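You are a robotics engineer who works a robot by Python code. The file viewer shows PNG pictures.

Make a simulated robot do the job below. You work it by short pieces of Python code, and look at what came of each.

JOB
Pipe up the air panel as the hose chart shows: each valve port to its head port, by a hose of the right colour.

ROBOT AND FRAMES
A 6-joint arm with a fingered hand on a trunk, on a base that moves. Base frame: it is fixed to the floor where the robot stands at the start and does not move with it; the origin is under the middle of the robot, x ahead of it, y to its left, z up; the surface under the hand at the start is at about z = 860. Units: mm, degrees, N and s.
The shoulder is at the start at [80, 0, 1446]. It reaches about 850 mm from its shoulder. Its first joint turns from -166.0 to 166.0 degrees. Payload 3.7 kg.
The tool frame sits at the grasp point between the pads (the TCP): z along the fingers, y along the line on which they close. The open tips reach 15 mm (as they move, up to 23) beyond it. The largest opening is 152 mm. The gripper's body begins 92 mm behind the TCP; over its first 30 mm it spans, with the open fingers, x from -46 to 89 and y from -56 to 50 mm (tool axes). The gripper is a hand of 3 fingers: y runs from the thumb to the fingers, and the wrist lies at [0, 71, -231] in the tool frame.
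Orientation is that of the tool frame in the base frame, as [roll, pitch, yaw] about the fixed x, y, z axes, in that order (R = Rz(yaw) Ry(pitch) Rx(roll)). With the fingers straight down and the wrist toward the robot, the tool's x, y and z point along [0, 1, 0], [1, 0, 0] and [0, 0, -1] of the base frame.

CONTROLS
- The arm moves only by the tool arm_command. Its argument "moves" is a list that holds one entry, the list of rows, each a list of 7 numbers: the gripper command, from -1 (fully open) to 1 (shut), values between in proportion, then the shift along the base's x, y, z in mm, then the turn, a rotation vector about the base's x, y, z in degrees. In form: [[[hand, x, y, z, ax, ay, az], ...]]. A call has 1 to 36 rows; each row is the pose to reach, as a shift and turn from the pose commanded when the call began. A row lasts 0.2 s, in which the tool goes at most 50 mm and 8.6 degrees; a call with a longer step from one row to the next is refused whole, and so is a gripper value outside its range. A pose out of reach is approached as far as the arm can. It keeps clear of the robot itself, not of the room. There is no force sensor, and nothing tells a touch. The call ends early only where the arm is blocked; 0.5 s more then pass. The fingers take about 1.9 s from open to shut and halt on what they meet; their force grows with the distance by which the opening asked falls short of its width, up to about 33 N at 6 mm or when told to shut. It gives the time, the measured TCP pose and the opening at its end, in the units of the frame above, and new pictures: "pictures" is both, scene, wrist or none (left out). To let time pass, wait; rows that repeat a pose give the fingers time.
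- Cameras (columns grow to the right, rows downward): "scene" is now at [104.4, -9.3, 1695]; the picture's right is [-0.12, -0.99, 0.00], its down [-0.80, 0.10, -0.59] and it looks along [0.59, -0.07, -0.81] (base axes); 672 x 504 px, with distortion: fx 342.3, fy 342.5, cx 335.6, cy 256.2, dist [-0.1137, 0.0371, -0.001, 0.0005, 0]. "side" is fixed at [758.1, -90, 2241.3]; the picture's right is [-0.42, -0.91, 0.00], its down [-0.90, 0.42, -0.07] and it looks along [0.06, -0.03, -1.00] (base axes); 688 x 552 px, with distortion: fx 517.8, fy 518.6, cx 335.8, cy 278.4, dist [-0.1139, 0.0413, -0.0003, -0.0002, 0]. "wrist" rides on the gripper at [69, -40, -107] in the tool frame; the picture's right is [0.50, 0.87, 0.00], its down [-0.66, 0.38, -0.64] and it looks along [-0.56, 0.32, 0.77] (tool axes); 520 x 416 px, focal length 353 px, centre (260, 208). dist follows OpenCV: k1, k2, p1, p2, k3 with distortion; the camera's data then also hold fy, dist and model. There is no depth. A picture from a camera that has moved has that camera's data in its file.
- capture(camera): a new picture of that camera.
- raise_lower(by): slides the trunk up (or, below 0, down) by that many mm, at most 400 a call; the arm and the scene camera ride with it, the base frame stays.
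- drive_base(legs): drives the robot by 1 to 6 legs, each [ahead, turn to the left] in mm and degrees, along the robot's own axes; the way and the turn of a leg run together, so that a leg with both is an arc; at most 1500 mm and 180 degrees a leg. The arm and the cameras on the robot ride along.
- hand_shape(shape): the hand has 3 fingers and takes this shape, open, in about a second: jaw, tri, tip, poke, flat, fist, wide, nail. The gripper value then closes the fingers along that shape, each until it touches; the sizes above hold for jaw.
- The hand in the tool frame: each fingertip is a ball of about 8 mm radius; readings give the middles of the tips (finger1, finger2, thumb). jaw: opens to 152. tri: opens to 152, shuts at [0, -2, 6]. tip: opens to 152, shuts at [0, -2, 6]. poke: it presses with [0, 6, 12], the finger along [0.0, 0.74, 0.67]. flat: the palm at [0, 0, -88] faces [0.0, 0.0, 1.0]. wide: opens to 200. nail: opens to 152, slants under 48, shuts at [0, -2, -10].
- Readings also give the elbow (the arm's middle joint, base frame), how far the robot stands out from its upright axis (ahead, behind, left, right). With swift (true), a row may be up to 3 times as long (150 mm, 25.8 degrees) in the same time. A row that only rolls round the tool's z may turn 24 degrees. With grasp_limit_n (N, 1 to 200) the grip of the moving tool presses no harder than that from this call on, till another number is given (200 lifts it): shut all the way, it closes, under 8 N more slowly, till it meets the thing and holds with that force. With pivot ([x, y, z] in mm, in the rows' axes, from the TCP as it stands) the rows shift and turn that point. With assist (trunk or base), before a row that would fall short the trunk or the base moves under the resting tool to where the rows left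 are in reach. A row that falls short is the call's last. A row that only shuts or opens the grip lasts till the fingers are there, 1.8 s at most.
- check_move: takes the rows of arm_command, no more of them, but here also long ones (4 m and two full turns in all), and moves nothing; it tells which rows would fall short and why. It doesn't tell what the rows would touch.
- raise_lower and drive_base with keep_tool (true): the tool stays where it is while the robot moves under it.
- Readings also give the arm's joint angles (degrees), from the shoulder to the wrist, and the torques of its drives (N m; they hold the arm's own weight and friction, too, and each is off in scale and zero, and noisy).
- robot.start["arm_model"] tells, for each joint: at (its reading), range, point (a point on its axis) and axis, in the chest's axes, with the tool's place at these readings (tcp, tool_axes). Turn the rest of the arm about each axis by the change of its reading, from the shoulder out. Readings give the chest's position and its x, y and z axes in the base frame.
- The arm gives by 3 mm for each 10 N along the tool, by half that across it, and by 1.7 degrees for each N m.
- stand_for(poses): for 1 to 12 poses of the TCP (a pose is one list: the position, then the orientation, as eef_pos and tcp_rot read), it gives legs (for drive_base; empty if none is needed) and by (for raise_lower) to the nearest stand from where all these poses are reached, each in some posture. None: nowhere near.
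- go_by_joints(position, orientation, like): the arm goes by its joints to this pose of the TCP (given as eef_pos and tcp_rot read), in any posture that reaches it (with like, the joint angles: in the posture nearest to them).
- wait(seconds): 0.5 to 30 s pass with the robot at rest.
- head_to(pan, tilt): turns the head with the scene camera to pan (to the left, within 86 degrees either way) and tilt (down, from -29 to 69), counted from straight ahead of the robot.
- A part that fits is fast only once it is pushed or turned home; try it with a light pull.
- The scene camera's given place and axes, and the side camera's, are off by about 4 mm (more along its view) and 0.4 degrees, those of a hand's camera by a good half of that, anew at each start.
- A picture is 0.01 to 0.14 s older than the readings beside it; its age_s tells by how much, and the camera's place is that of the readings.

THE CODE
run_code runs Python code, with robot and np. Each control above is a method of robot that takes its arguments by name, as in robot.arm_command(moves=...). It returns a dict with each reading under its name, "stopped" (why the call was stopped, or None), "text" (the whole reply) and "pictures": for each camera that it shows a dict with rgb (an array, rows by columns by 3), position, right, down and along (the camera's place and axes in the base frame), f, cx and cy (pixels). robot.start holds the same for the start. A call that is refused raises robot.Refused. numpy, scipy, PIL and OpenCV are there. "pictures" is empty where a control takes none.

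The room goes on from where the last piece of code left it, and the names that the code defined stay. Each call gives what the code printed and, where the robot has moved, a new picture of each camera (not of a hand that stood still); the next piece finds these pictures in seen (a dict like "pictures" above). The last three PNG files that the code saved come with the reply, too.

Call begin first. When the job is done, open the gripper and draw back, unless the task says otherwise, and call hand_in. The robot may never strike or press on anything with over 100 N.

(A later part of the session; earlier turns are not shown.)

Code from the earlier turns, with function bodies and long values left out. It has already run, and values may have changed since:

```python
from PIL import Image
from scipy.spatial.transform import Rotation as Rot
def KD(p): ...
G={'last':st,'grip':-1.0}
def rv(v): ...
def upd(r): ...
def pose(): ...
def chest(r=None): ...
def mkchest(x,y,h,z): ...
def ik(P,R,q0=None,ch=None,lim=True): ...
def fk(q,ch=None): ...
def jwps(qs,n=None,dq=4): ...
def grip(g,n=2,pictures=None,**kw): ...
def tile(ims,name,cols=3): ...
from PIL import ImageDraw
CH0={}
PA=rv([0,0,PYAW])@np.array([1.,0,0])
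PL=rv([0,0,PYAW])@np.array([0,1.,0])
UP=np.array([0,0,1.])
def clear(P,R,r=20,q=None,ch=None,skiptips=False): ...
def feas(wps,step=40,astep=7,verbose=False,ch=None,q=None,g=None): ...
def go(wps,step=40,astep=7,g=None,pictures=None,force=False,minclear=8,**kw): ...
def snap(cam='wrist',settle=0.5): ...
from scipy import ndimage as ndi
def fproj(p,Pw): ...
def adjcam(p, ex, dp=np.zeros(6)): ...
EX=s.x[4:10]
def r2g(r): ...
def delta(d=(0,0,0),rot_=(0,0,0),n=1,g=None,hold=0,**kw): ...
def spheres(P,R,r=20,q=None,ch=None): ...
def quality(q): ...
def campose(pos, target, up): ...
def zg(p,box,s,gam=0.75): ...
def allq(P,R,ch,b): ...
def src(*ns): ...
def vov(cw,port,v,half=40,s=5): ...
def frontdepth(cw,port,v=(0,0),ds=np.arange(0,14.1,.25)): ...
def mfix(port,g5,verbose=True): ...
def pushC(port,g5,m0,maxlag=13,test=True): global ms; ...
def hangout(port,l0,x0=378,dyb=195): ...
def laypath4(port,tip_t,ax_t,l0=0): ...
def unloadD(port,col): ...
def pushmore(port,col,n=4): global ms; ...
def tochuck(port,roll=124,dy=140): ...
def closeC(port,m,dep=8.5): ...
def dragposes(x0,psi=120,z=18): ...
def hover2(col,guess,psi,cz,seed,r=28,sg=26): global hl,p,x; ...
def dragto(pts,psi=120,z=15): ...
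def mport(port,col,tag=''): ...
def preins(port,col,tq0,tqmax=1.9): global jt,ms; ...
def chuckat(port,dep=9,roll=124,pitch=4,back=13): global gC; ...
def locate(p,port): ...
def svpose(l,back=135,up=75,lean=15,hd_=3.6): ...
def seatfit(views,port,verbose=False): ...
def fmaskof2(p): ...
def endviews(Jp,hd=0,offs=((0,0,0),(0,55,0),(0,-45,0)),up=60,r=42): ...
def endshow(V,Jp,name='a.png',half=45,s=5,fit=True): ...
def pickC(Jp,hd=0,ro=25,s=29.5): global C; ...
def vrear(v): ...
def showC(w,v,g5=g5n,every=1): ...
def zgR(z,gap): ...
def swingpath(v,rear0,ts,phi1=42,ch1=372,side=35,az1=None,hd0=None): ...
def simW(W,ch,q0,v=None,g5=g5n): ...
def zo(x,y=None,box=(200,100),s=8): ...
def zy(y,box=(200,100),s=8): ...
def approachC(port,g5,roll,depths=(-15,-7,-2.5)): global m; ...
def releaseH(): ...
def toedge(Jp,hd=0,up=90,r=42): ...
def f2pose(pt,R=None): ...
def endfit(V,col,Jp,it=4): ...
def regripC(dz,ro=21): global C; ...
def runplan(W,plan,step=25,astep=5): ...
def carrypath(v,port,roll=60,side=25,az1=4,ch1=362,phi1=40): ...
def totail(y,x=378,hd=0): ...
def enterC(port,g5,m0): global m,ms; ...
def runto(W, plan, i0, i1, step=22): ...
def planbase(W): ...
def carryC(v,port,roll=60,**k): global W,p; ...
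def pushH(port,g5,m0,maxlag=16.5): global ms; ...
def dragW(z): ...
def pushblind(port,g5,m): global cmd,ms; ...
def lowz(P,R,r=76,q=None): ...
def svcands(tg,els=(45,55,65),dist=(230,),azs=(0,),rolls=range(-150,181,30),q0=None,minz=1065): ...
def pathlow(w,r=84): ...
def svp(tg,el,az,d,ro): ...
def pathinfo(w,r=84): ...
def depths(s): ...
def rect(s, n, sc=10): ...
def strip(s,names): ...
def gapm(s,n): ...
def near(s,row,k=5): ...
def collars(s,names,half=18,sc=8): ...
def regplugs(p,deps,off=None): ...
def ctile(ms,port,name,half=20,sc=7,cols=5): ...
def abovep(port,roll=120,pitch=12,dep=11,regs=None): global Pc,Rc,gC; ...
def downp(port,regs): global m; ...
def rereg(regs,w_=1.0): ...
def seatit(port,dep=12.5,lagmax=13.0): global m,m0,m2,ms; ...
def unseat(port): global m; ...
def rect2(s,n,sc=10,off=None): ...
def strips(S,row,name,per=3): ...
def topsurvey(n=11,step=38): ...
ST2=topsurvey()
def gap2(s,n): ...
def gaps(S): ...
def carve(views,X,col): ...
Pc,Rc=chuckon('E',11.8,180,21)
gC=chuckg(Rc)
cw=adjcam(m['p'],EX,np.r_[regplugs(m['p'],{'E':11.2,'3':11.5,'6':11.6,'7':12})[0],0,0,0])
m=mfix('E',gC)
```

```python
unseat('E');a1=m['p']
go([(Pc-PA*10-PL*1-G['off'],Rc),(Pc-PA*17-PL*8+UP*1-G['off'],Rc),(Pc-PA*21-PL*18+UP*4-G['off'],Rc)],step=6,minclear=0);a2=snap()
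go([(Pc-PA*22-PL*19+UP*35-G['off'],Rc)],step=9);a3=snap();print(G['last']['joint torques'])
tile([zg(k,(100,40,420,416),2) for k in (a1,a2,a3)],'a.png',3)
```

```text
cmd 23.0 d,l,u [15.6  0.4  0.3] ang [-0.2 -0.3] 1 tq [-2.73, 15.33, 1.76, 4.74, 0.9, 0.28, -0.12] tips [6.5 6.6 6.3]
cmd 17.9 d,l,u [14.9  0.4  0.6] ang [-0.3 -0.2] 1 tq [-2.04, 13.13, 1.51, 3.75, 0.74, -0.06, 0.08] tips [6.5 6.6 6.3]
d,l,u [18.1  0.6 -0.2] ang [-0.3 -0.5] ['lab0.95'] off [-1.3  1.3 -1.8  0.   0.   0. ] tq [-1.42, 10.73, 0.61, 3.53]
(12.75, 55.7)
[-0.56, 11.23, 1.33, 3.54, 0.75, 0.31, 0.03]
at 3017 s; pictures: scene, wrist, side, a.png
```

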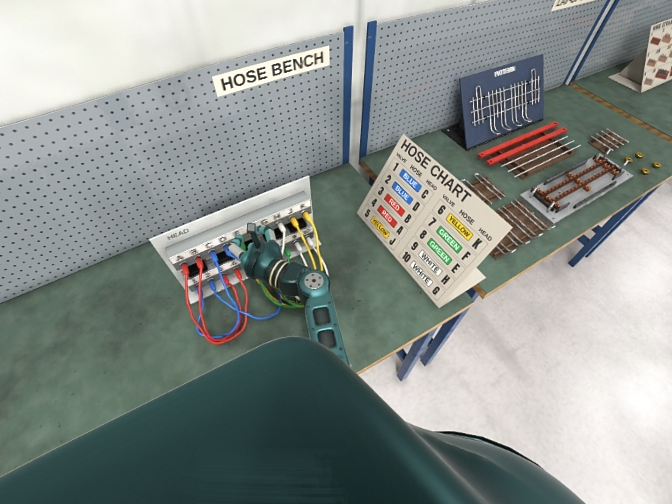

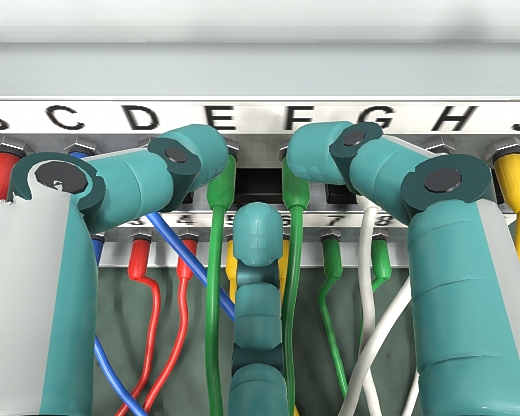

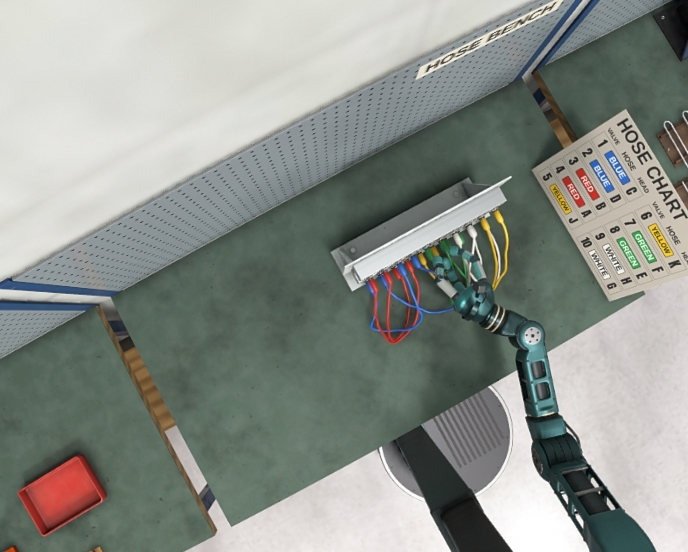

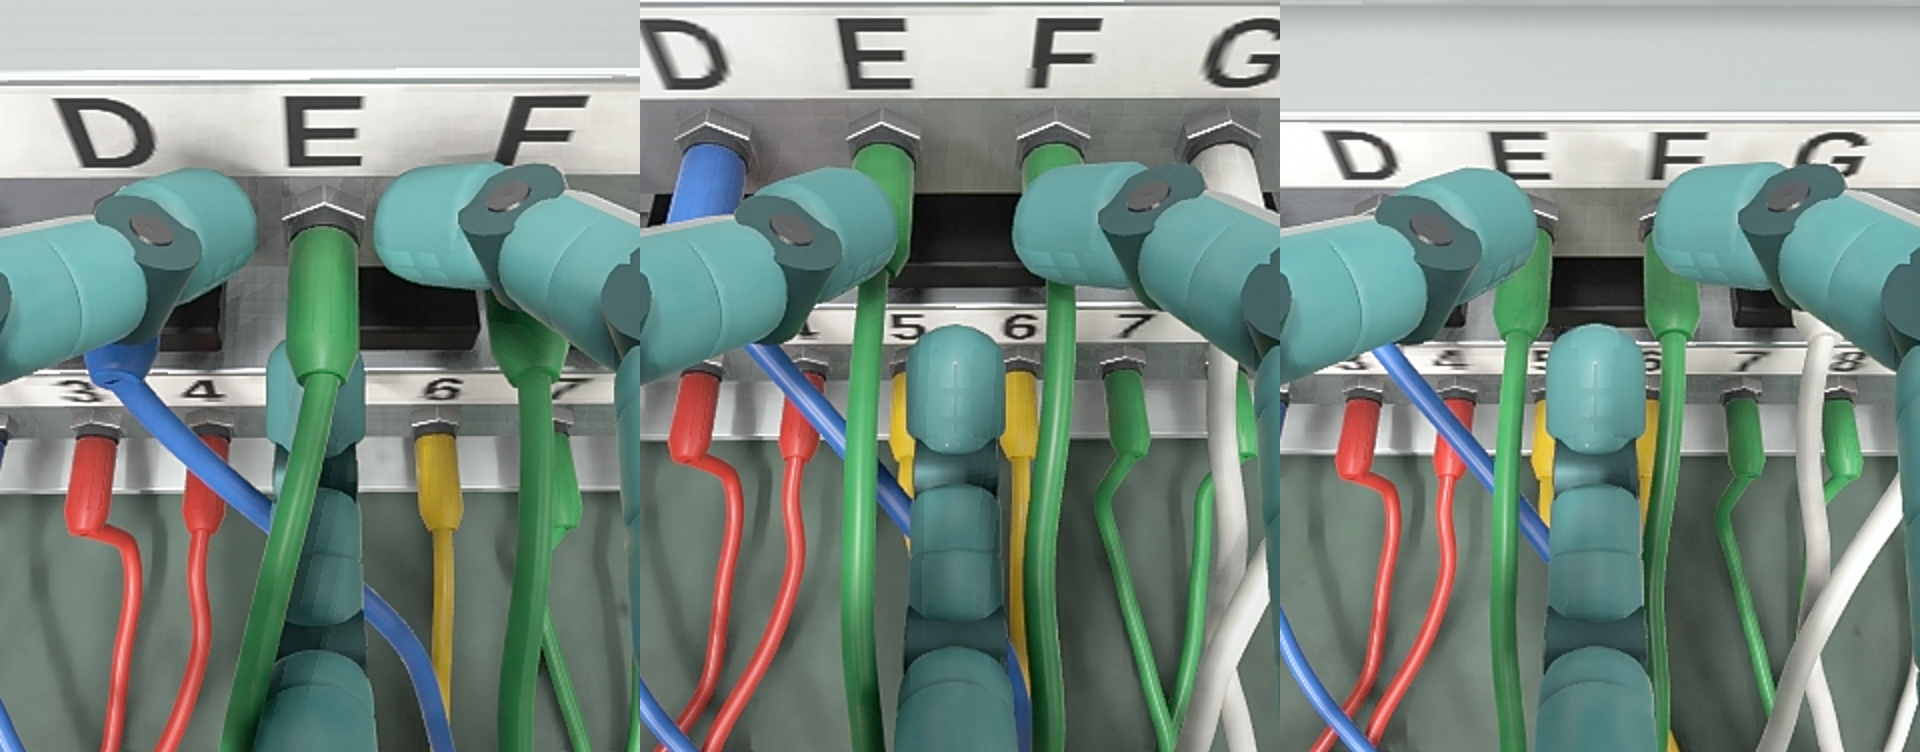

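```python
go([(Pc-PA*40-PL*19+UP*120-G['off'],Rc)],step=25);G['ref']=None
delta(-PA*90+UP*30,n=4);grip(-1,3)
LV=[]
for l,tg in ((110,0),(-110,0)):
    pass
print(pose()[0],G['last']['joint angles'])
LV.append(snap())
P0,R0=pose()
for dl in (90,-90):
    w=[(P0+PL*dl,R0)];f=feas(w,30,7);print(f['err'],f['clear'],lowz(P0+PL*dl,R0,84,f['q']))
    if f['err']<1 and f['clear'][0]>30: go(w,step=30);LV.append(snap())
tile([v['rgb'] for v in LV],'a.png',3)
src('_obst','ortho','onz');print(CH0)
```

```text
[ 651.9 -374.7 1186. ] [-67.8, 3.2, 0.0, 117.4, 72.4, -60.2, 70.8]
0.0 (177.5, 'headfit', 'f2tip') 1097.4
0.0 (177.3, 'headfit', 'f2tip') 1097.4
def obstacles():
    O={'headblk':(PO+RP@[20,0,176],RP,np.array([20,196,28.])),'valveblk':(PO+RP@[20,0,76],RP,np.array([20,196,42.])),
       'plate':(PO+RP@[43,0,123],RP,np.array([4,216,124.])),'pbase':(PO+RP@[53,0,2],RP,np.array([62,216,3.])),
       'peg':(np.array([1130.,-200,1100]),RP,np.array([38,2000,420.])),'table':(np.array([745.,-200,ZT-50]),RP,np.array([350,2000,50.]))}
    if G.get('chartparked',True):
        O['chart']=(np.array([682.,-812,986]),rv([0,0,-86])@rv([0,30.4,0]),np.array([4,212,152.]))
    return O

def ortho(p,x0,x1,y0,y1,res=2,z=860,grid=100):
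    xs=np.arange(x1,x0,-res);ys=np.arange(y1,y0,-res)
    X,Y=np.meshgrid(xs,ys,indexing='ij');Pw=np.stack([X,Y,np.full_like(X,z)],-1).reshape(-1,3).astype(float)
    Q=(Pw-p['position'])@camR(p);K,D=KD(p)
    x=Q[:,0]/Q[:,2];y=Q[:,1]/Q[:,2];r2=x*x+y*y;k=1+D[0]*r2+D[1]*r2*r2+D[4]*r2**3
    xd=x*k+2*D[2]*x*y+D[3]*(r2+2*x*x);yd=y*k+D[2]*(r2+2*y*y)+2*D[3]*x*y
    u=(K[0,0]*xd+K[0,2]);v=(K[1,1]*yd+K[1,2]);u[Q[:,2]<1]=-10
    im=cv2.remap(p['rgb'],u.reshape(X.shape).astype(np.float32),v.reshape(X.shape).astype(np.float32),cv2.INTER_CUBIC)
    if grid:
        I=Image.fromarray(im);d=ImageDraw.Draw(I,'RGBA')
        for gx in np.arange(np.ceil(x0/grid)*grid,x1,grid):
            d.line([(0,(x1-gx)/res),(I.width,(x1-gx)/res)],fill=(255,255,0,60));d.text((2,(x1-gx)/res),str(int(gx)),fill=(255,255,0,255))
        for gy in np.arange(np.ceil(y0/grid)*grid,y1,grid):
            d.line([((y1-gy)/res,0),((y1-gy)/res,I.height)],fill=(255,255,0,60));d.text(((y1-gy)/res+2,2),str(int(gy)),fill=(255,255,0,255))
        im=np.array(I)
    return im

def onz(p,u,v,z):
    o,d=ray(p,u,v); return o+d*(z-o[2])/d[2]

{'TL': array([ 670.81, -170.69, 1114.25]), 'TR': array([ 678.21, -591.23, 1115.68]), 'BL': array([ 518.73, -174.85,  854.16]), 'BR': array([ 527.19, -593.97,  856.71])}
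at 3026 s; pictures: scene, wrist, side, a.png
```

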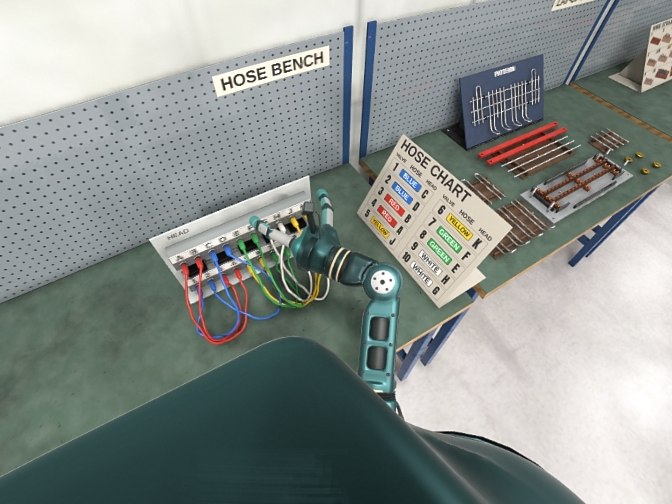

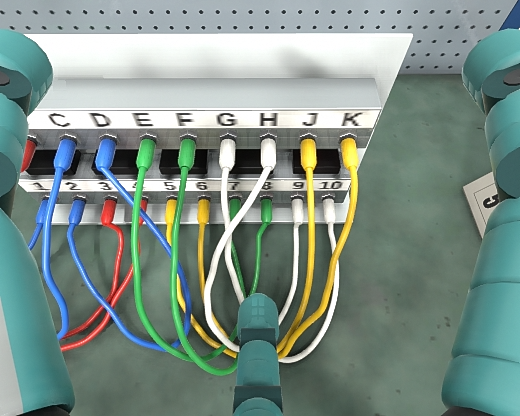

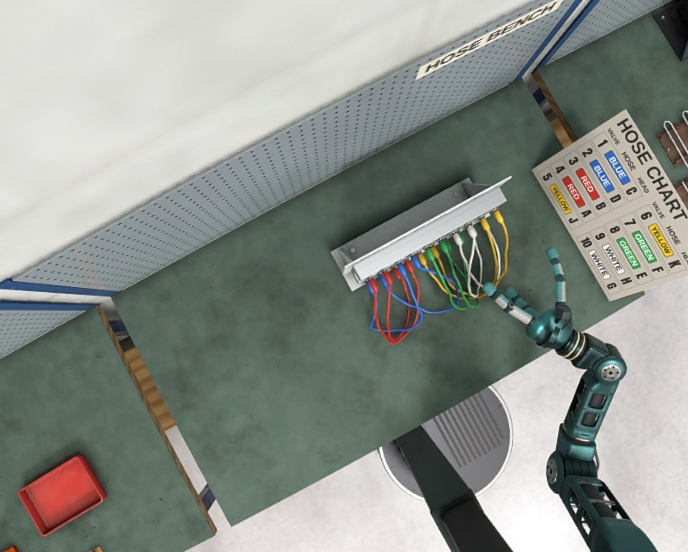

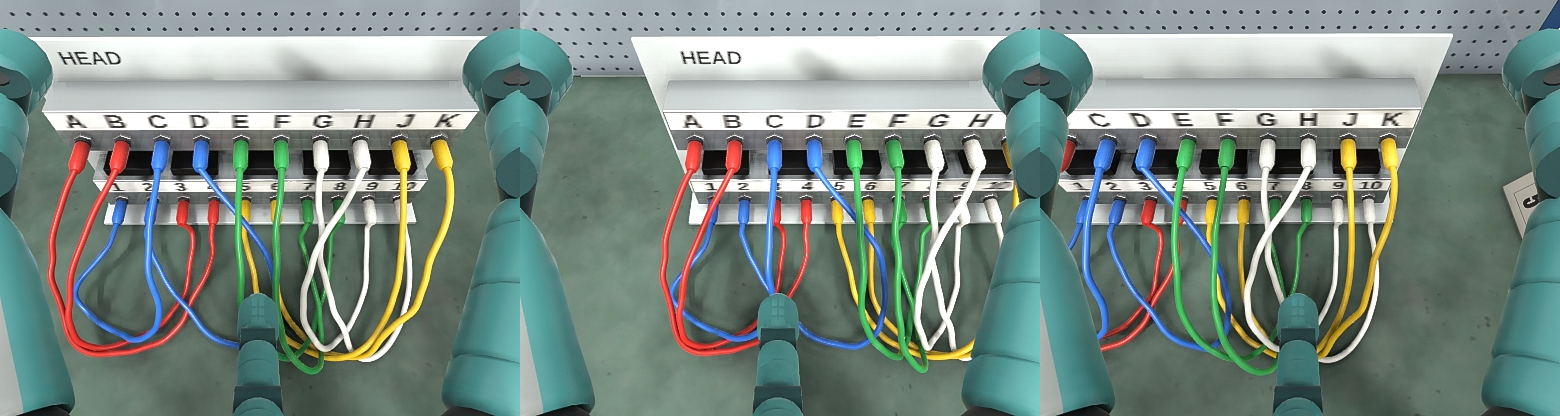

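```python
Image.fromarray(zg(LV[0],(35,105,475,390),4)).save('a.png')
tile([zg(LV[1],(130,105,400,390),3),zg(LV[2],(110,105,380,390),3)],'b.png',2)
sc_=snap('scene',0);sd_=snap('side',0)
def cmask(im):
    im=im.astype(float);r,g,b=im[...,0],im[...,1],im[...,2]
    return {'r':(r>g*1.6)&(r>b*1.6),'b':(b>g*1.25)&(b>r*1.5),'g':(g>b*1.4)&(g>r*1.7),'y':(r>b*1.9)&(g>b*1.6),'w':(im.min(-1)>175)}
gx,gy,gz=np.meshgrid(np.arange(560,760,3.),np.arange(-600,-130,3.),np.arange(862,1045,3.),indexing='ij');X=np.c_[gx.ravel(),gy.ravel(),gz.ravel()]
views=LV+ST2[::2];acc={k:np.zeros(len(X)) for k in 'rbgyw'};cnt=np.zeros(len(X))
for v in views:
    cw=adjcam(v,EX,np.r_[G['off'],0,0,0]);uv=fproj(cw,X).round().astype(int);ok=(uv[:,0]>0)&(uv[:,0]<519)&(uv[:,1]>0)&(uv[:,1]<415);uv[~ok]=0
    fing=np.zeros((416,520),bool);fing[:,:78]=1;fing[:,440:]=1;fing[290:,228:290]=1;ok&=~fing[uv[:,1],uv[:,0]];cnt+=ok
    M=cmask(v['rgb']);anyc=ndi.binary_dilation(sum(M.values())>0,iterations=1)
    for k in M: acc[k]+=ok*(ndi.binary_dilation(M[k],iterations=1)[uv[:,1],uv[:,0]]*0.4+anyc[uv[:,1],uv[:,0]]*0.6)
VOX={}
for k in acc:
    s=(cnt>=4)&(acc[k]/np.maximum(cnt,1)>0.92);VOX[k]=X[s];print(k,s.sum())
I=Image.new('RGB',(1500,720),(30,30,30));d_=ImageDraw.Draw(I);COL=dict(r='red',b='#58f',g='#0d0',y='yellow',w='white')
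for k,V in VOX.items():
    for x,y,z in V: d_.point([((x-540)*3,(1060-z)*3),(660+(-130-y)*1.7,(1060-z)*3)],fill=COL[k]);d_.ellipse([(x-540)*3-1,(1060-z)*3-1,(x-540)*3+1,(1060-z)*3+1],fill=COL[k])
for z in range(860,1060,20): d_.line([(0,(1060-z)*3),(1500,(1060-z)*3)],fill=(70,70,70));d_.text((0,(1060-z)*3),str(z))
for x in range(560,760,20): d_.line([((x-540)*3,0),((x-540)*3,600)],fill=(70,70,70));d_.text(((x-540)*3,610),str(x))
for y in range(-150,-600,-50): d_.text((660+(-130-y)*1.7,610),str(y))
I.save('c.png')
```

```text
r 1602
b 1980
g 1429
y 2474
w 1156
at 3026 s; pictures: a.png, b.png, c.png
```

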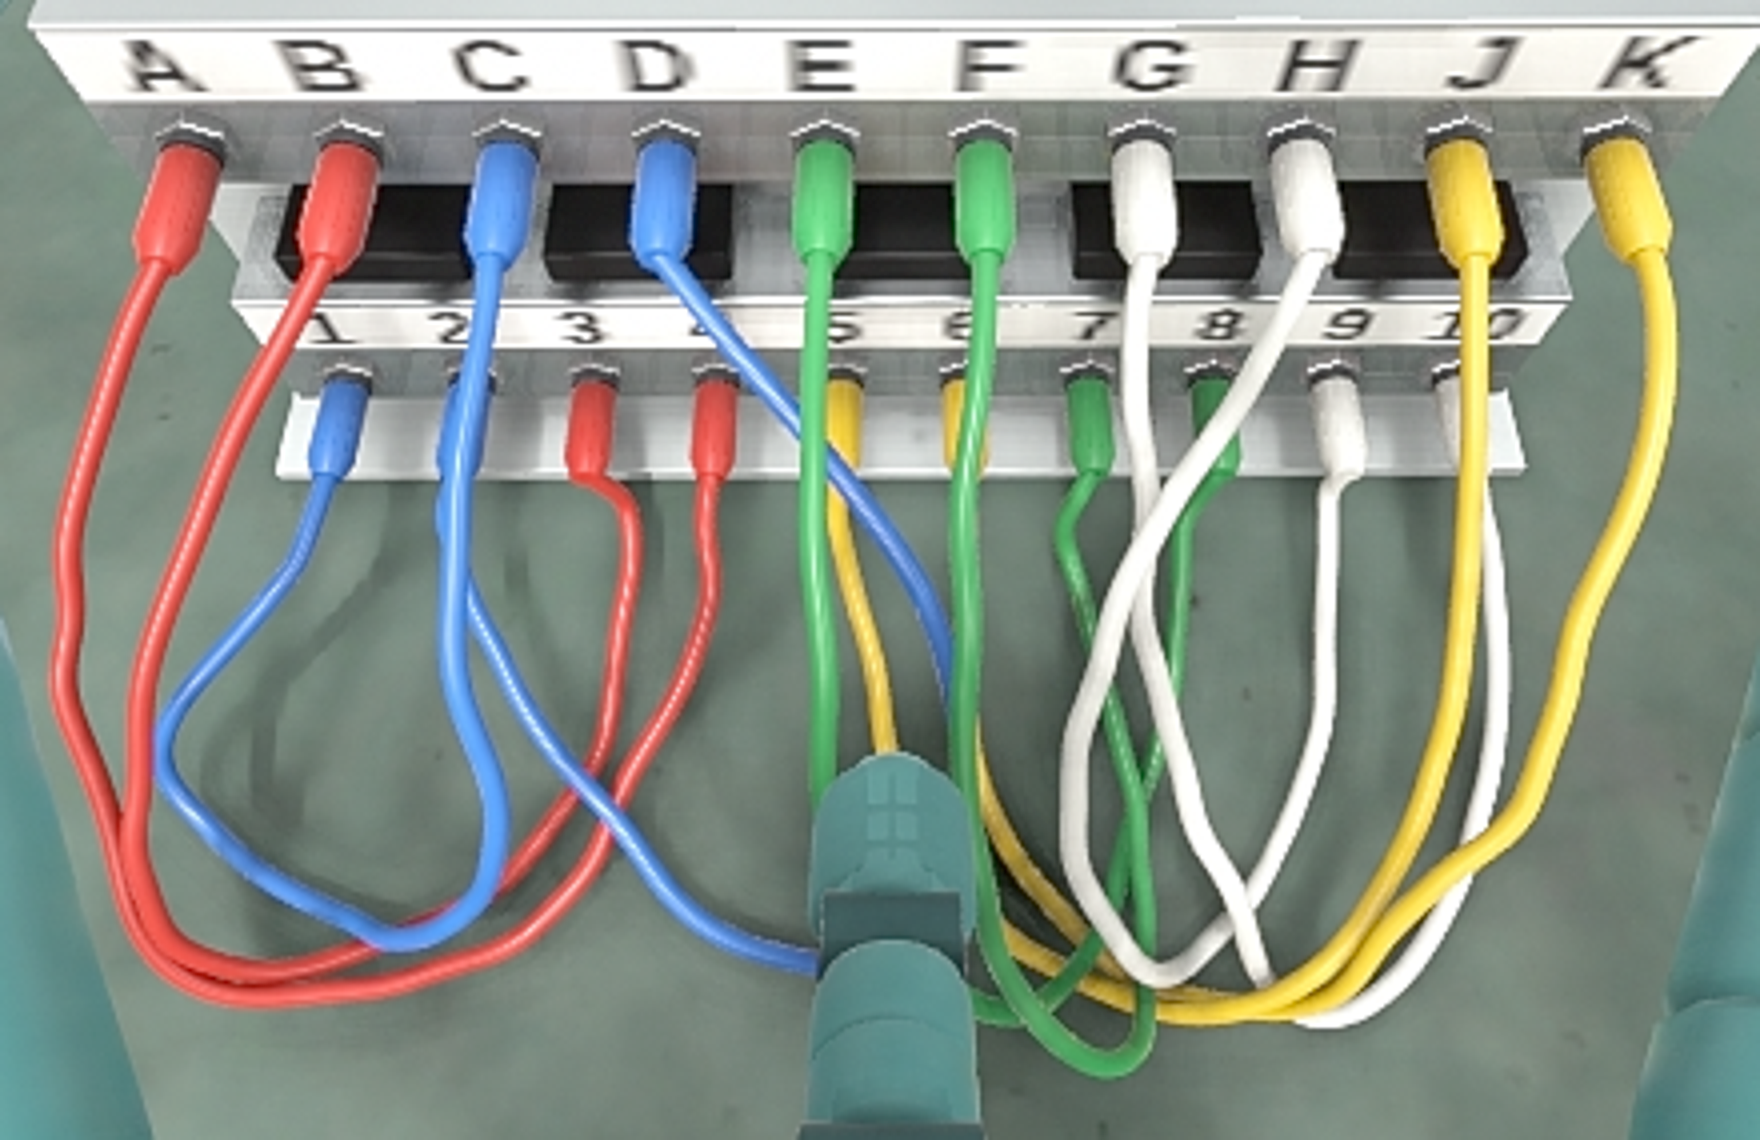

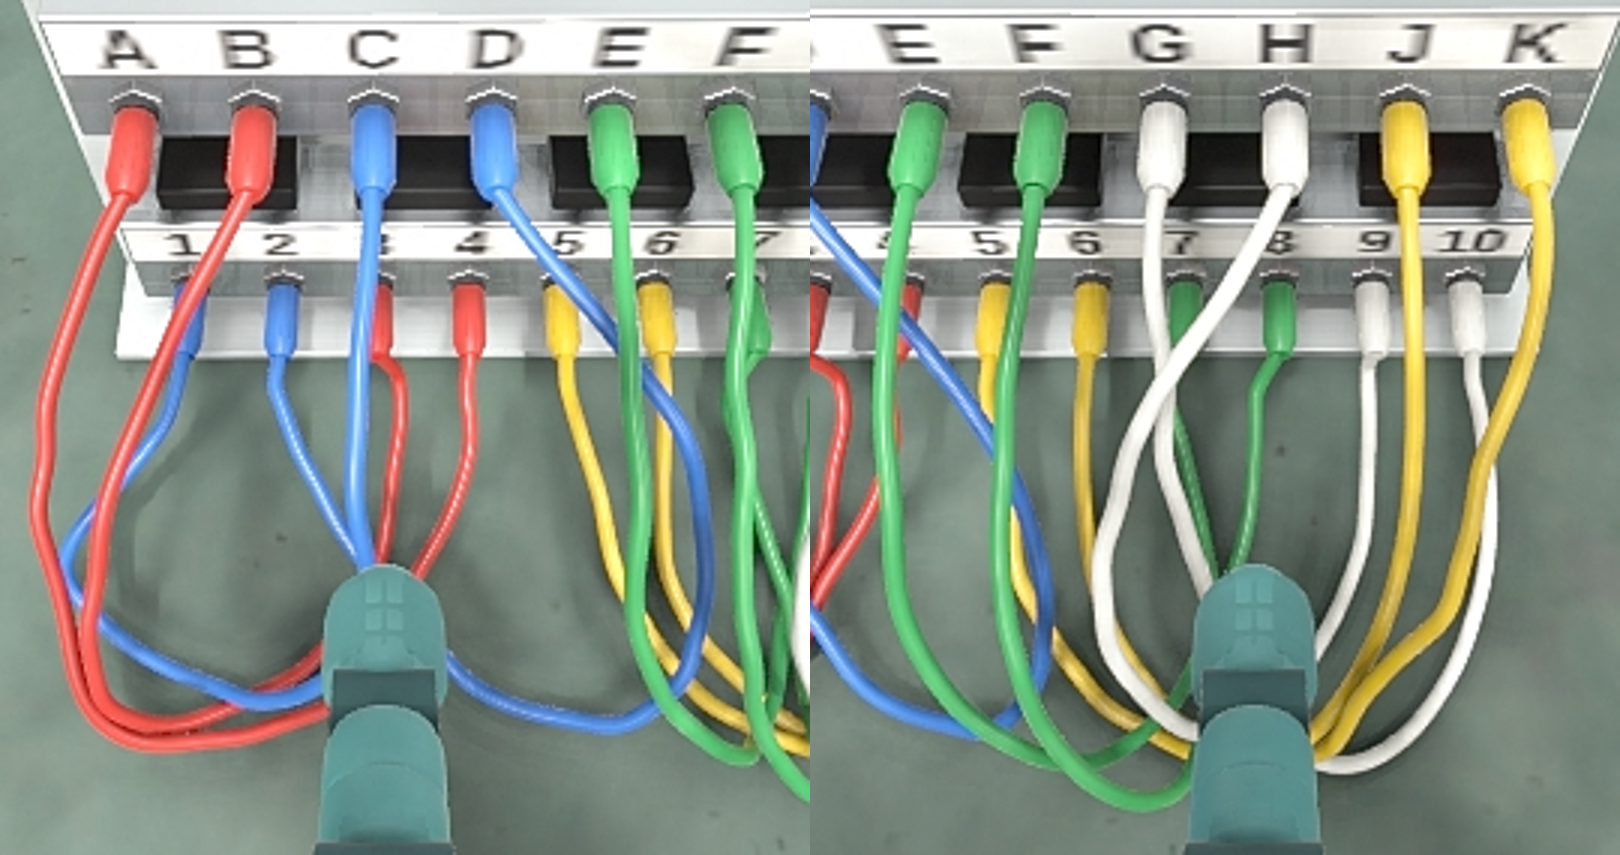

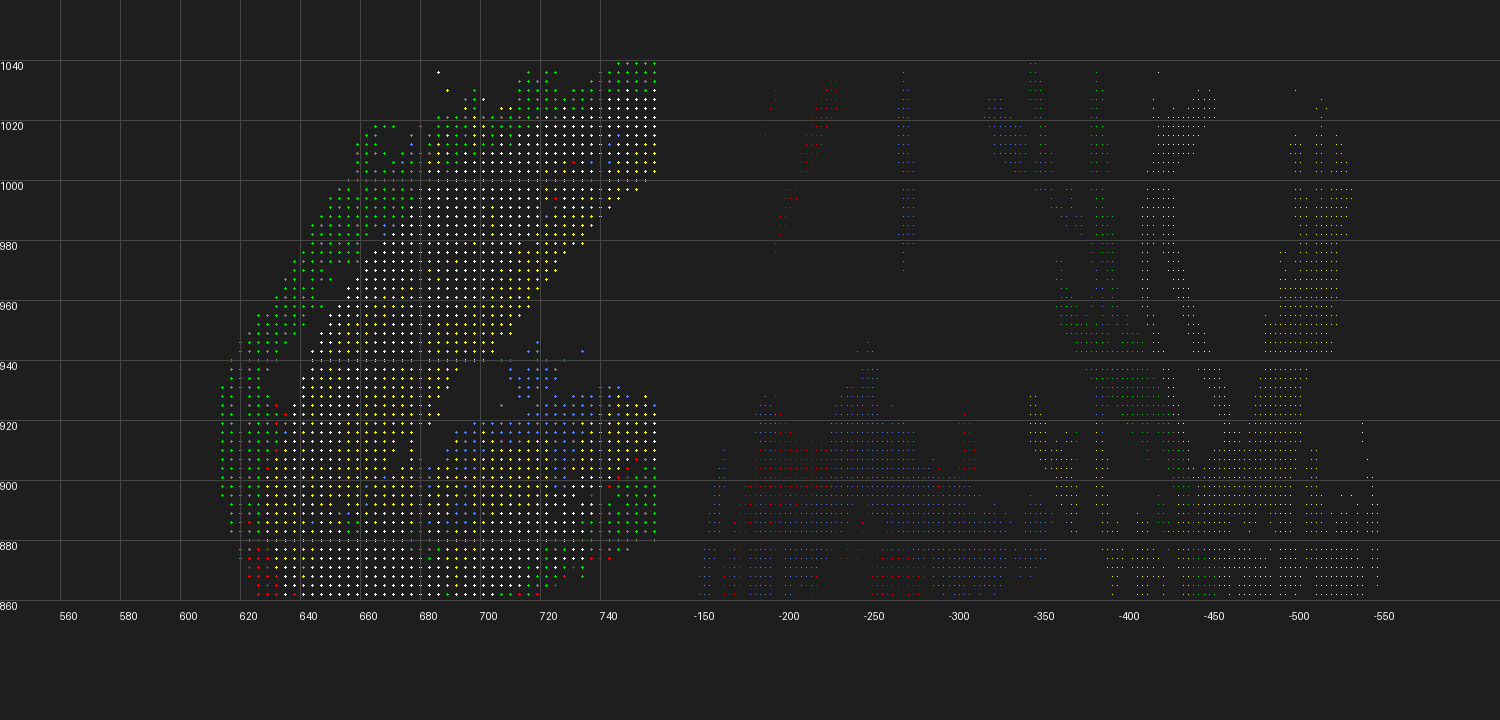

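```python
def findview(pos,tg,bases,rolls=range(-180,180,20),r=50,minc=25):
    out=[];pos=np.array(pos,float);tg=np.array(tg,float);v=(tg-pos)/np.linalg.norm(tg-pos)
    for b,cz in bases:
        ch=mkchest(*b,cz)
        for ro in rolls:
            P,R=campose(pos,tg,rv(v*ro)@UP)
            if clear(P,R,r)[0]<minc: continue
            for q in allq(P,R,ch,b)[:1]:
                c=clear(P,R,r,q,ch)
                if c[0]>minc and quality(q)>5: out.append((round(float(quality(q))),b,cz,ro,q.round(),c,P,R))
    return sorted(out,key=lambda z:-z[0])
b=tuple(G['last']['robot x, y, heading'])
for pos,tg in (([640,40,925],[680,-250,880]),([440,-470,960],[650,-460,885]),([440,-200,960],[650,-210,885])):
    print(pos)
    for c in findview(pos,tg,[(b,1470),((125,-50,-86.3),1470),((125,-50,-86.3),1350)])[:5]: print(c[:6])
```

```text
[640, 40, 925]
[440, -470, 960]
[440, -200, 960]
at 3026 s; pictures: none, as the robot has not moved
```

```python
bs=[(b,1470),(b,1300),((125,-50,-86.3),1470),((125,-50,-86.3),1300),((110,200,-86.3),1300)]
for pos,tg in (([640,60,960],[680,-250,880]),([600,30,1000],[670,-230,880]),([470,-470,1020],[650,-460,885]),([470,-200,1020],[650,-210,885]),([470,-150,1000],[650,-400,885])):
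    print(pos)
    for c in findview(pos,tg,bs,rolls=range(-180,180,30),r=40,minc=18)[:5]: print(c[:6])
```

```text
[640, 60, 960]
(51, (110, 200, -86.3), 1300, -90, array([-74.,  12.,   0.,  96.,   2., -58.,  51.]), (21.2, 'table', 'th'))
(20, (125, -50, -86.3), 1470, -120, array([-108.,   25.,    0.,   55.,  -16.,  -63.,   80.]), (19.0, 'table', 'thtip'))
(20, (110, 200, -86.3), 1300, -120, array([-74.,  25.,   0.,  93.,  -2., -95.,  40.]), (19.0, 'table', 'thtip'))
(16, (125, -50, -86.3), 1300, -120, array([-108.,   26.,    0.,   91.,  -14.,  -99.,   71.]), (19.0, 'table', 'thtip'))
(15, (125, -50, -86.3), 1470, -90, array([-113.,   22.,    0.,   42.,  -56.,  -34.,  130.]), (21.2, 'table', 'th'))
[600, 30, 1000]
(50, (110, 200, -86.3), 1300, -60, array([-67.,   4.,   0.,  97.,  31., -31.,  41.]), (43.3, 'table', 'palm'))
(41, (110, 200, -86.3), 1300, -90, array([-63.,  12.,   0., 106.,  22., -74.,  39.]), (49.4, 'table', 'thtip'))
(27, (125, -50, -86.3), 1470, -120, array([-101.,   14.,    0.,   81.,    0.,  -73.,   61.]), (41.5, 'table', 'thtip'))
(22, (125, -50, -86.3), 1470, -90, array([-106.,    7.,    0.,   75.,  -18.,  -36.,   90.]), (49.4, 'table', 'thtip'))
(22, (125, -50, -86.3), 1300, -90, array([-106.,    8.,    0.,  111.,  -11.,  -72.,   79.]), (49.4, 'table', 'thtip'))
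[470, -470, 1020]
(50, (125, -50, -86.3), 1300, 90, array([-54.,   5.,   0.,  97., -94., -13., -85.]), (49.3, 'table', 'f1tip'))
(46, (125, -50, -86.3), 1300, 120, array([ -60.,   14.,    0.,  101.,  -54.,  -50., -116.]), (42.3, 'table', 'f1tip'))
(37, (125, -50, -86.3), 1470, 120, array([-60.,  15.,   0.,  62., -94., -38., -63.]), (42.3, 'table', 'f1tip'))
(37, (125, -50, -86.3), 1470, 150, array([-59.,  25.,   0.,  62., -55., -57., -85.]), (44.6, 'table', 'f1tip'))
(34, (125, -50, -86.3), 1300, 150, array([ -59.,   28.,    0.,   93.,  -44.,  -81., -114.]), (44.6, 'table', 'f1tip'))
[470, -200, 1020]
(54, (110, 200, -86.3), 1300, 90, array([-61.,   8.,   0.,  93., -96., -26., -86.]), (49.3, 'table', 'f1tip'))
(52, (110, 200, -86.3), 1300, 120, array([ -65.,   18.,    0.,   95.,  -63.,  -58., -108.]), (42.3, 'table', 'f1tip'))
(41, (140.6, -279.2, -86.3), 1470, -60, array([-83.,   2.,   0.,  68.,  77., -71., -19.]), (41.7, 'table', 'f2'))
(35, (140.6, -279.2, -86.3), 1300, -30, array([-93., -11.,   0., 105.,  91., -49.,   7.]), (23.2, 'table', 'f2'))
(32, (140.6, -279.2, -86.3), 1300, -60, array([-83.,  -2.,   0., 111.,  68., -83.,  18.]), (41.7, 'table', 'f2'))
[470, -150, 1000]
(54, (125, -50, -86.3), 1470, -90, array([-56.,  -9.,   0.,  93.,  45., -59.,  -8.]), (54.4, 'table', 'th'))
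(43, (125, -50, -86.3), 1470, -60, array([-58.,  -8.,   0.,  71.,  98., -44., -44.]), (44.9, 'table', 'palm'))
(35, (110, 200, -86.3), 1300, -60, array([-25.,  17.,   0.,  79.,  75., -80., -11.]), (44.9, 'table', 'palm'))
(30, (125, -50, -86.3), 1470, -120, array([-64.,  -2.,   0., 102.,  16., -85.,   4.]), (47.6, 'table', 'thtip'))
(30, (125, -50, -86.3), 1300, -60, array([-57., -16.,   0., 117.,  62., -52.,   6.]), (44.9, 'table', 'palm'))
at 3026 s; pictures: none, as the robot has not moved
```

```python
from scipy.spatial import cKDTree
LT=cKDTree(np.vstack(list(VOX.values())))
def loopclear(w,r):
    q=np.array(G['last']['joint angles'],float);m_=1e9
    for P_,R_ in w:
        q,e=ik(P_,R_,q,None);X,rad,_=spheres(P_,R_,r,q);m_=min(m_,(LT.query(X)[0]-rad).min())
    return round(float(m_),1)
def viewpose(pos,tg,ro):
    pos=np.array(pos,float);v=np.array(tg,float)-pos;v/=np.linalg.norm(v);return campose(pos,np.array(tg,float),rv(v*ro)@UP)
P,R=viewpose([470,-215,1030],[650,-215,900],-55);q0=np.array(G['last']['joint angles'],float);q,e=ik(P,R,[-83,2,0,68,77,-71,-19],chest());print(P,q,e,clear(P,R,60,q))
grip(r2g(60),2)
for d1,d3 in ((0,0),(0,10),(-3,15)):
    qm=(q0+q)/2;qm[1]+=d1;qm[3]+=d3;w2=jwps([qm,q],dq=5);w2[-1]=(P,R);print(feas(w2,45,8),loopclear(w2,60))
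```

```text
[ 580.66 -208.85  955.39] [-79.81   2.8    0.    65.93  80.12 -74.91 -22.35] 0.004336349736425285 (42.5, 'table', 'f2tip')
{'margin': 40.1, 'err': 0.0, 'maxjump': 4.9, 'q': array([-79.8 ,   2.81,   0.  ,  65.9 ,  80.12, -74.92, -22.36]), 'clear': (42.5, 'table', 'f2tip')} -3.3
{'margin': 40.1, 'err': 0.0, 'maxjump': 4.9, 'q': array([-79.8 ,   2.81,   0.  ,  65.9 ,  80.12, -74.92, -22.36]), 'clear': (42.5, 'table', 'f2tip')} 12.1
{'margin': 39.7, 'err': 0.0, 'maxjump': 4.9, 'q': array([-79.8 ,   2.81,   0.  ,  65.9 ,  80.12, -74.92, -22.36]), 'clear': (42.5, 'table', 'f2tip')} 13.7
at 3028 s; pictures: scene, wrist, side
```

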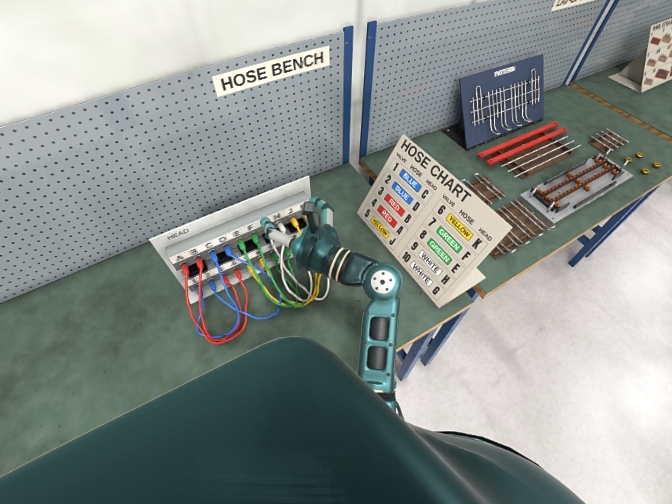

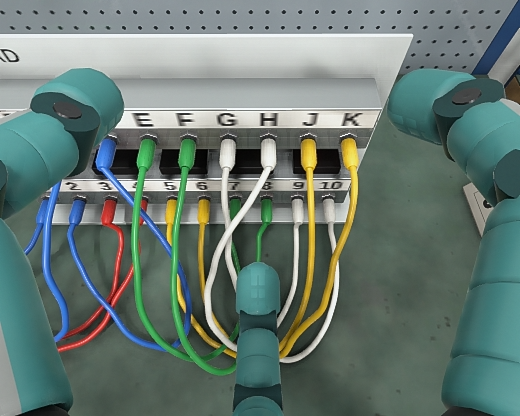

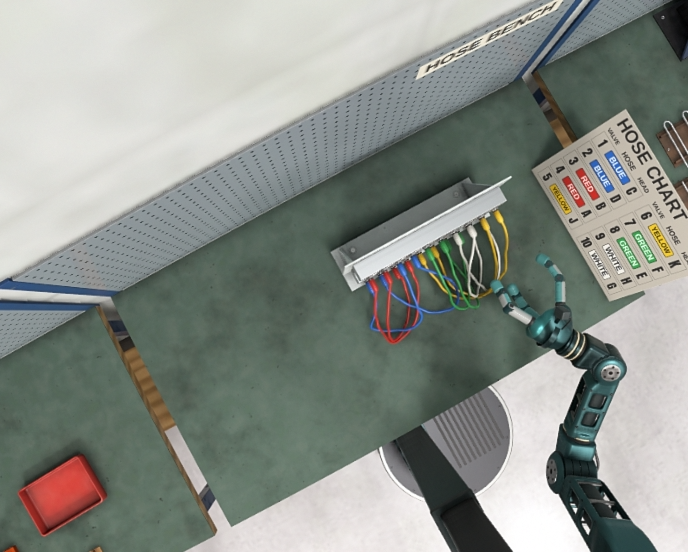

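```python
P=P-PA*25;q,e=ik(P,R,q,chest());qm=(q0+q)/2;qm[1]-=3;qm[3]+=15;w2=jwps([qm,q],dq=5);w2[-1]=(P,R);f=feas(w2,45,8);lc=loopclear(w2,60);print(f,lc)
assert lc>25
go(w2,step=45,astep=8,minclear=25);LW=[snap()]
for k in range(2):
    P_=pose()[0]-PL*60;w=[(P_,R)];f=feas(w,30,7);lc=loopclear(w,60);print(f,lc)
    if f['err']<1 and lc>18: go(w,step=30);LW.append(snap())
rot=lambda im,a:np.array(Image.fromarray(im).rotate(a,Image.BICUBIC,expand=False))
tile([rot(zg(v,(0,0,520,416),2),-55) for v in LW[::2]],'a.png',2)
```

```text
{'margin': 39.1, 'err': 0.0, 'maxjump': 4.8, 'q': array([-78.83,  -1.59,   0.  ,  71.04,  79.63, -75.94, -21.78]), 'clear': (42.5, 'table', 'f2tip')} 35.0
{'margin': 27.8, 'err': 0.0, 'maxjump': 4.4, 'q': array([-66.23,   1.89,   0.  ,  66.69,  75.61, -87.25, -25.17]), 'clear': (41.2, 'table', 'f2tip')} 63.2
{'margin': 18.8, 'err': 0.0, 'maxjump': 3.8, 'q': array([-55.81,   7.02,   0.  ,  60.39,  71.57, -96.18, -29.04]), 'clear': (41.9, 'table', 'f2tip')} 42.7
at 3036 s; pictures: scene, wrist, side
```

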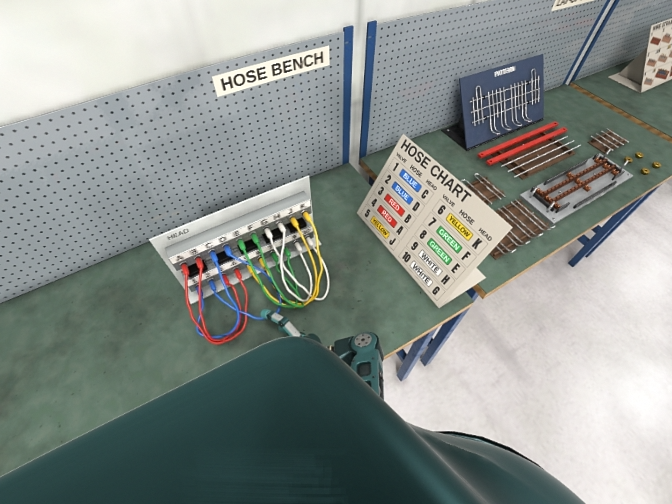

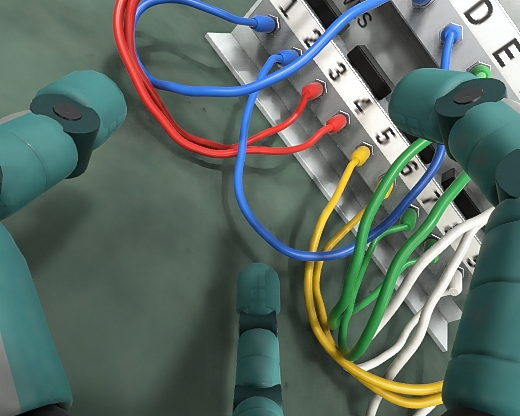

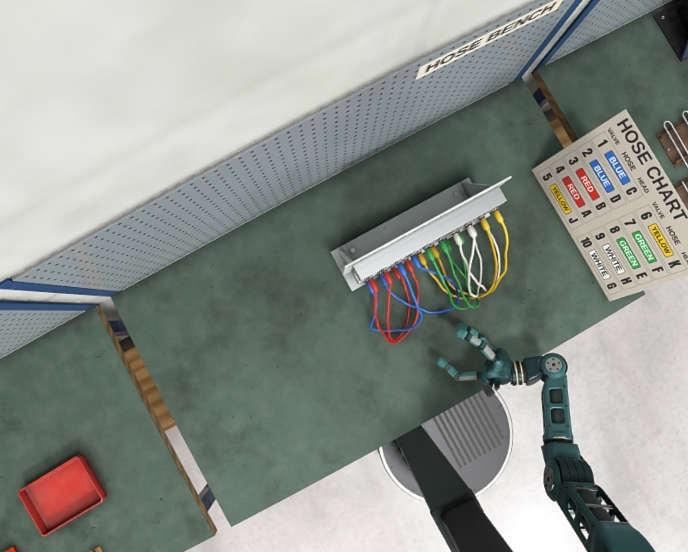

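```python
import types
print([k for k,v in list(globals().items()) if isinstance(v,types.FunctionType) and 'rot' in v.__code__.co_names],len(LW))
rotim=rot
tile([np.array(Image.fromarray(zg(v,(0,0,520,416),2)).rotate(55,Image.BICUBIC)) for v in LW[:2]],'b.png',2)
```

```text
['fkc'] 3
at 3036 s; pictures: none, as the robot has not moved
```

```python
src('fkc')
try: print(list(SRC.keys())[:5])
except Exception as e: print(e)
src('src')
import gc
print([ (f.__name__,f.__code__.co_filename) for f in gc.get_objects() if isinstance(f,types.FunctionType) and f.__name__=='rot'])
tile([np.array(Image.fromarray(zg(v,(0,0,520,416),2)).rotate(55,Image.BICUBIC))[:,60:980] for v in LW[:2]],'b.png',2)
```

```text
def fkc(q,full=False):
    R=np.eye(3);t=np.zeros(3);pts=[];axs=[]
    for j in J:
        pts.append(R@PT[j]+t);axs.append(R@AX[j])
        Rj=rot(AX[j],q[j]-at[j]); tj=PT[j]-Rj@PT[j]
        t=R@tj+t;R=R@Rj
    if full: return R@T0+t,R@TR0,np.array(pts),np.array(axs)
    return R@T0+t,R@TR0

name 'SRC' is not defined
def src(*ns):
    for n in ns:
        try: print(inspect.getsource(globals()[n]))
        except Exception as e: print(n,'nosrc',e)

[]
at 3036 s; pictures: b.png
```

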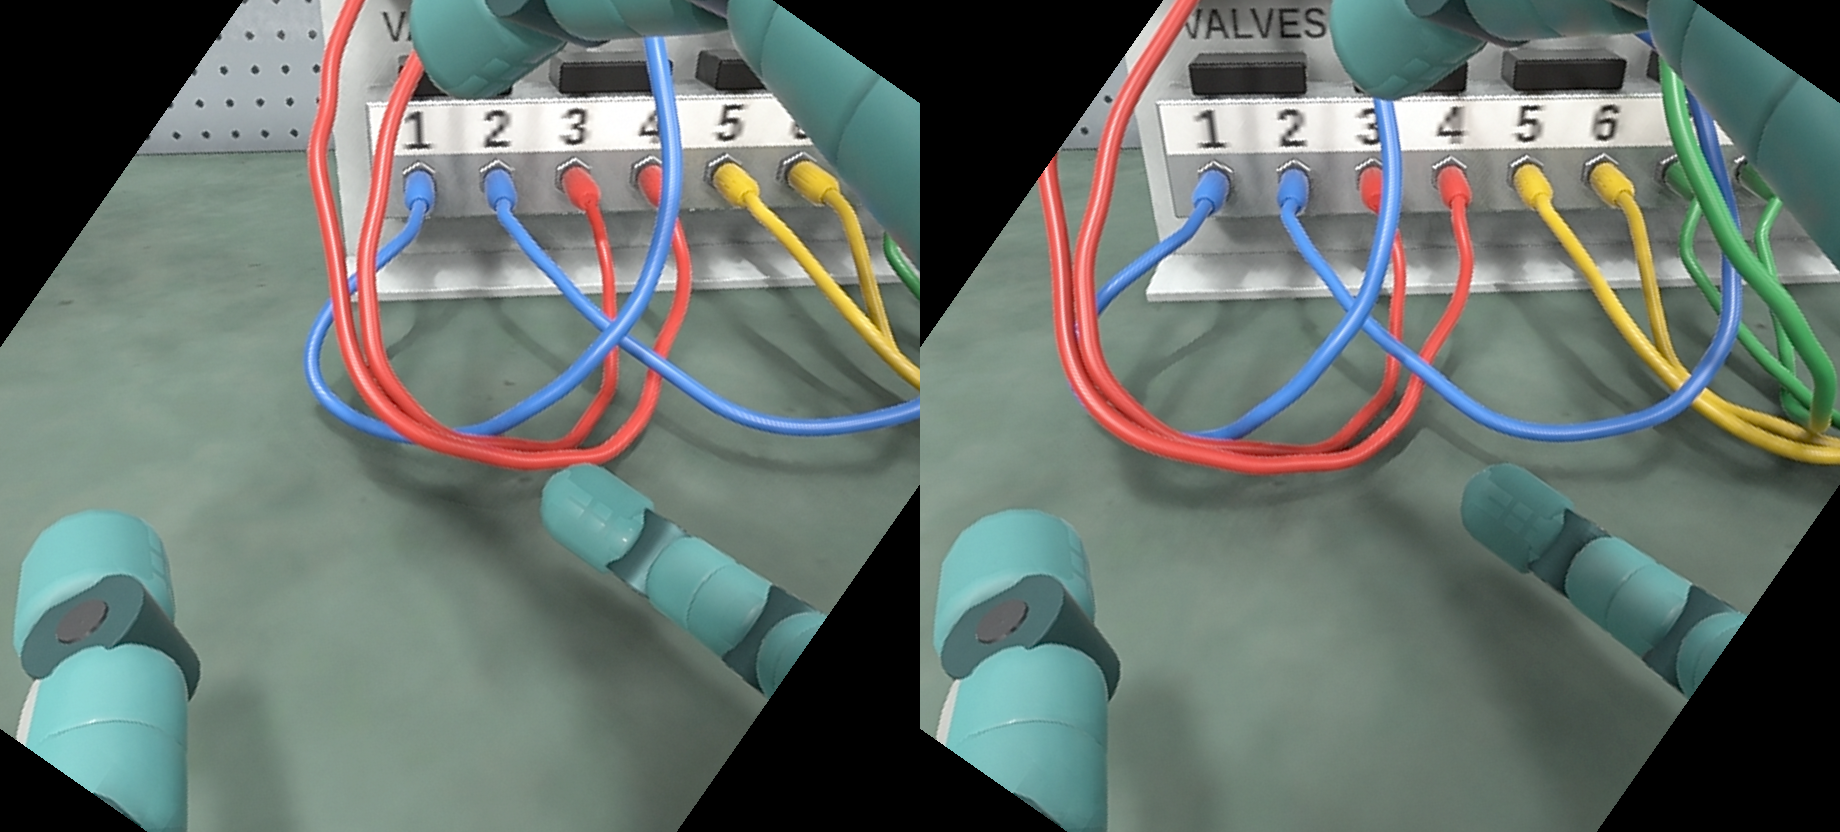

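```python
def rot(a,deg):
    a=np.asarray(a,float);a=a/np.linalg.norm(a);t=np.radians(deg);K=np.array([[0,-a[2],a[1]],[a[2],0,-a[0]],[-a[1],a[0],0]])
    return np.eye(3)+np.sin(t)*K+(1-np.cos(t))*K@K
Pf,Rf=fk(np.array(G['last']['joint angles'],float));print(Pf,pose()[0],np.degrees(Rot.from_matrix(Rf@pose()[1].T).magnitude()))
assert np.linalg.norm(Pf-pose()[0])<8
w=[(pose()[0]+PL*110-PA*8,R)];print(feas(w,30,7),loopclear(w,60));go(w,step=30)
for k in range(3):
    r=upd(robot.drive_base(legs=[[110 if k==0 else 70,0]]));LW.append(snap());print(pose()[0],clear(*pose(),60,np.array(G['last']['joint angles'])),loopclear([pose()],60))
tile([np.array(Image.fromarray(zg(v,(0,0,520,416),2)).rotate(55,Image.BICUBIC))[:620,60:980] for v in LW[-2:]],'b.png',2)
```

```text
[ 561.82 -330.45  955.37] [ 563.8 -331.3  956. ] 0.13725238967111553
{'margin': 22.4, 'err': 0.0, 'maxjump': 5.7, 'q': array([-76.04,  -2.51,   0.  ,  72.2 ,  78.71, -78.56, -22.04]), 'clear': (43.0, 'table', 'f2tip')} 55.1
[ 555.2 -330.4  955.1] (42.3, 'table', 'f2tip') 48.5
[ 561.5 -398.4  955.2] (42.4, 'table', 'f2tip') 23.5
[ 563.9 -469.7  955. ] (42.3, 'table', 'f2tip') 43.6
at 3043 s; pictures: scene, wrist, side, b.png
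```

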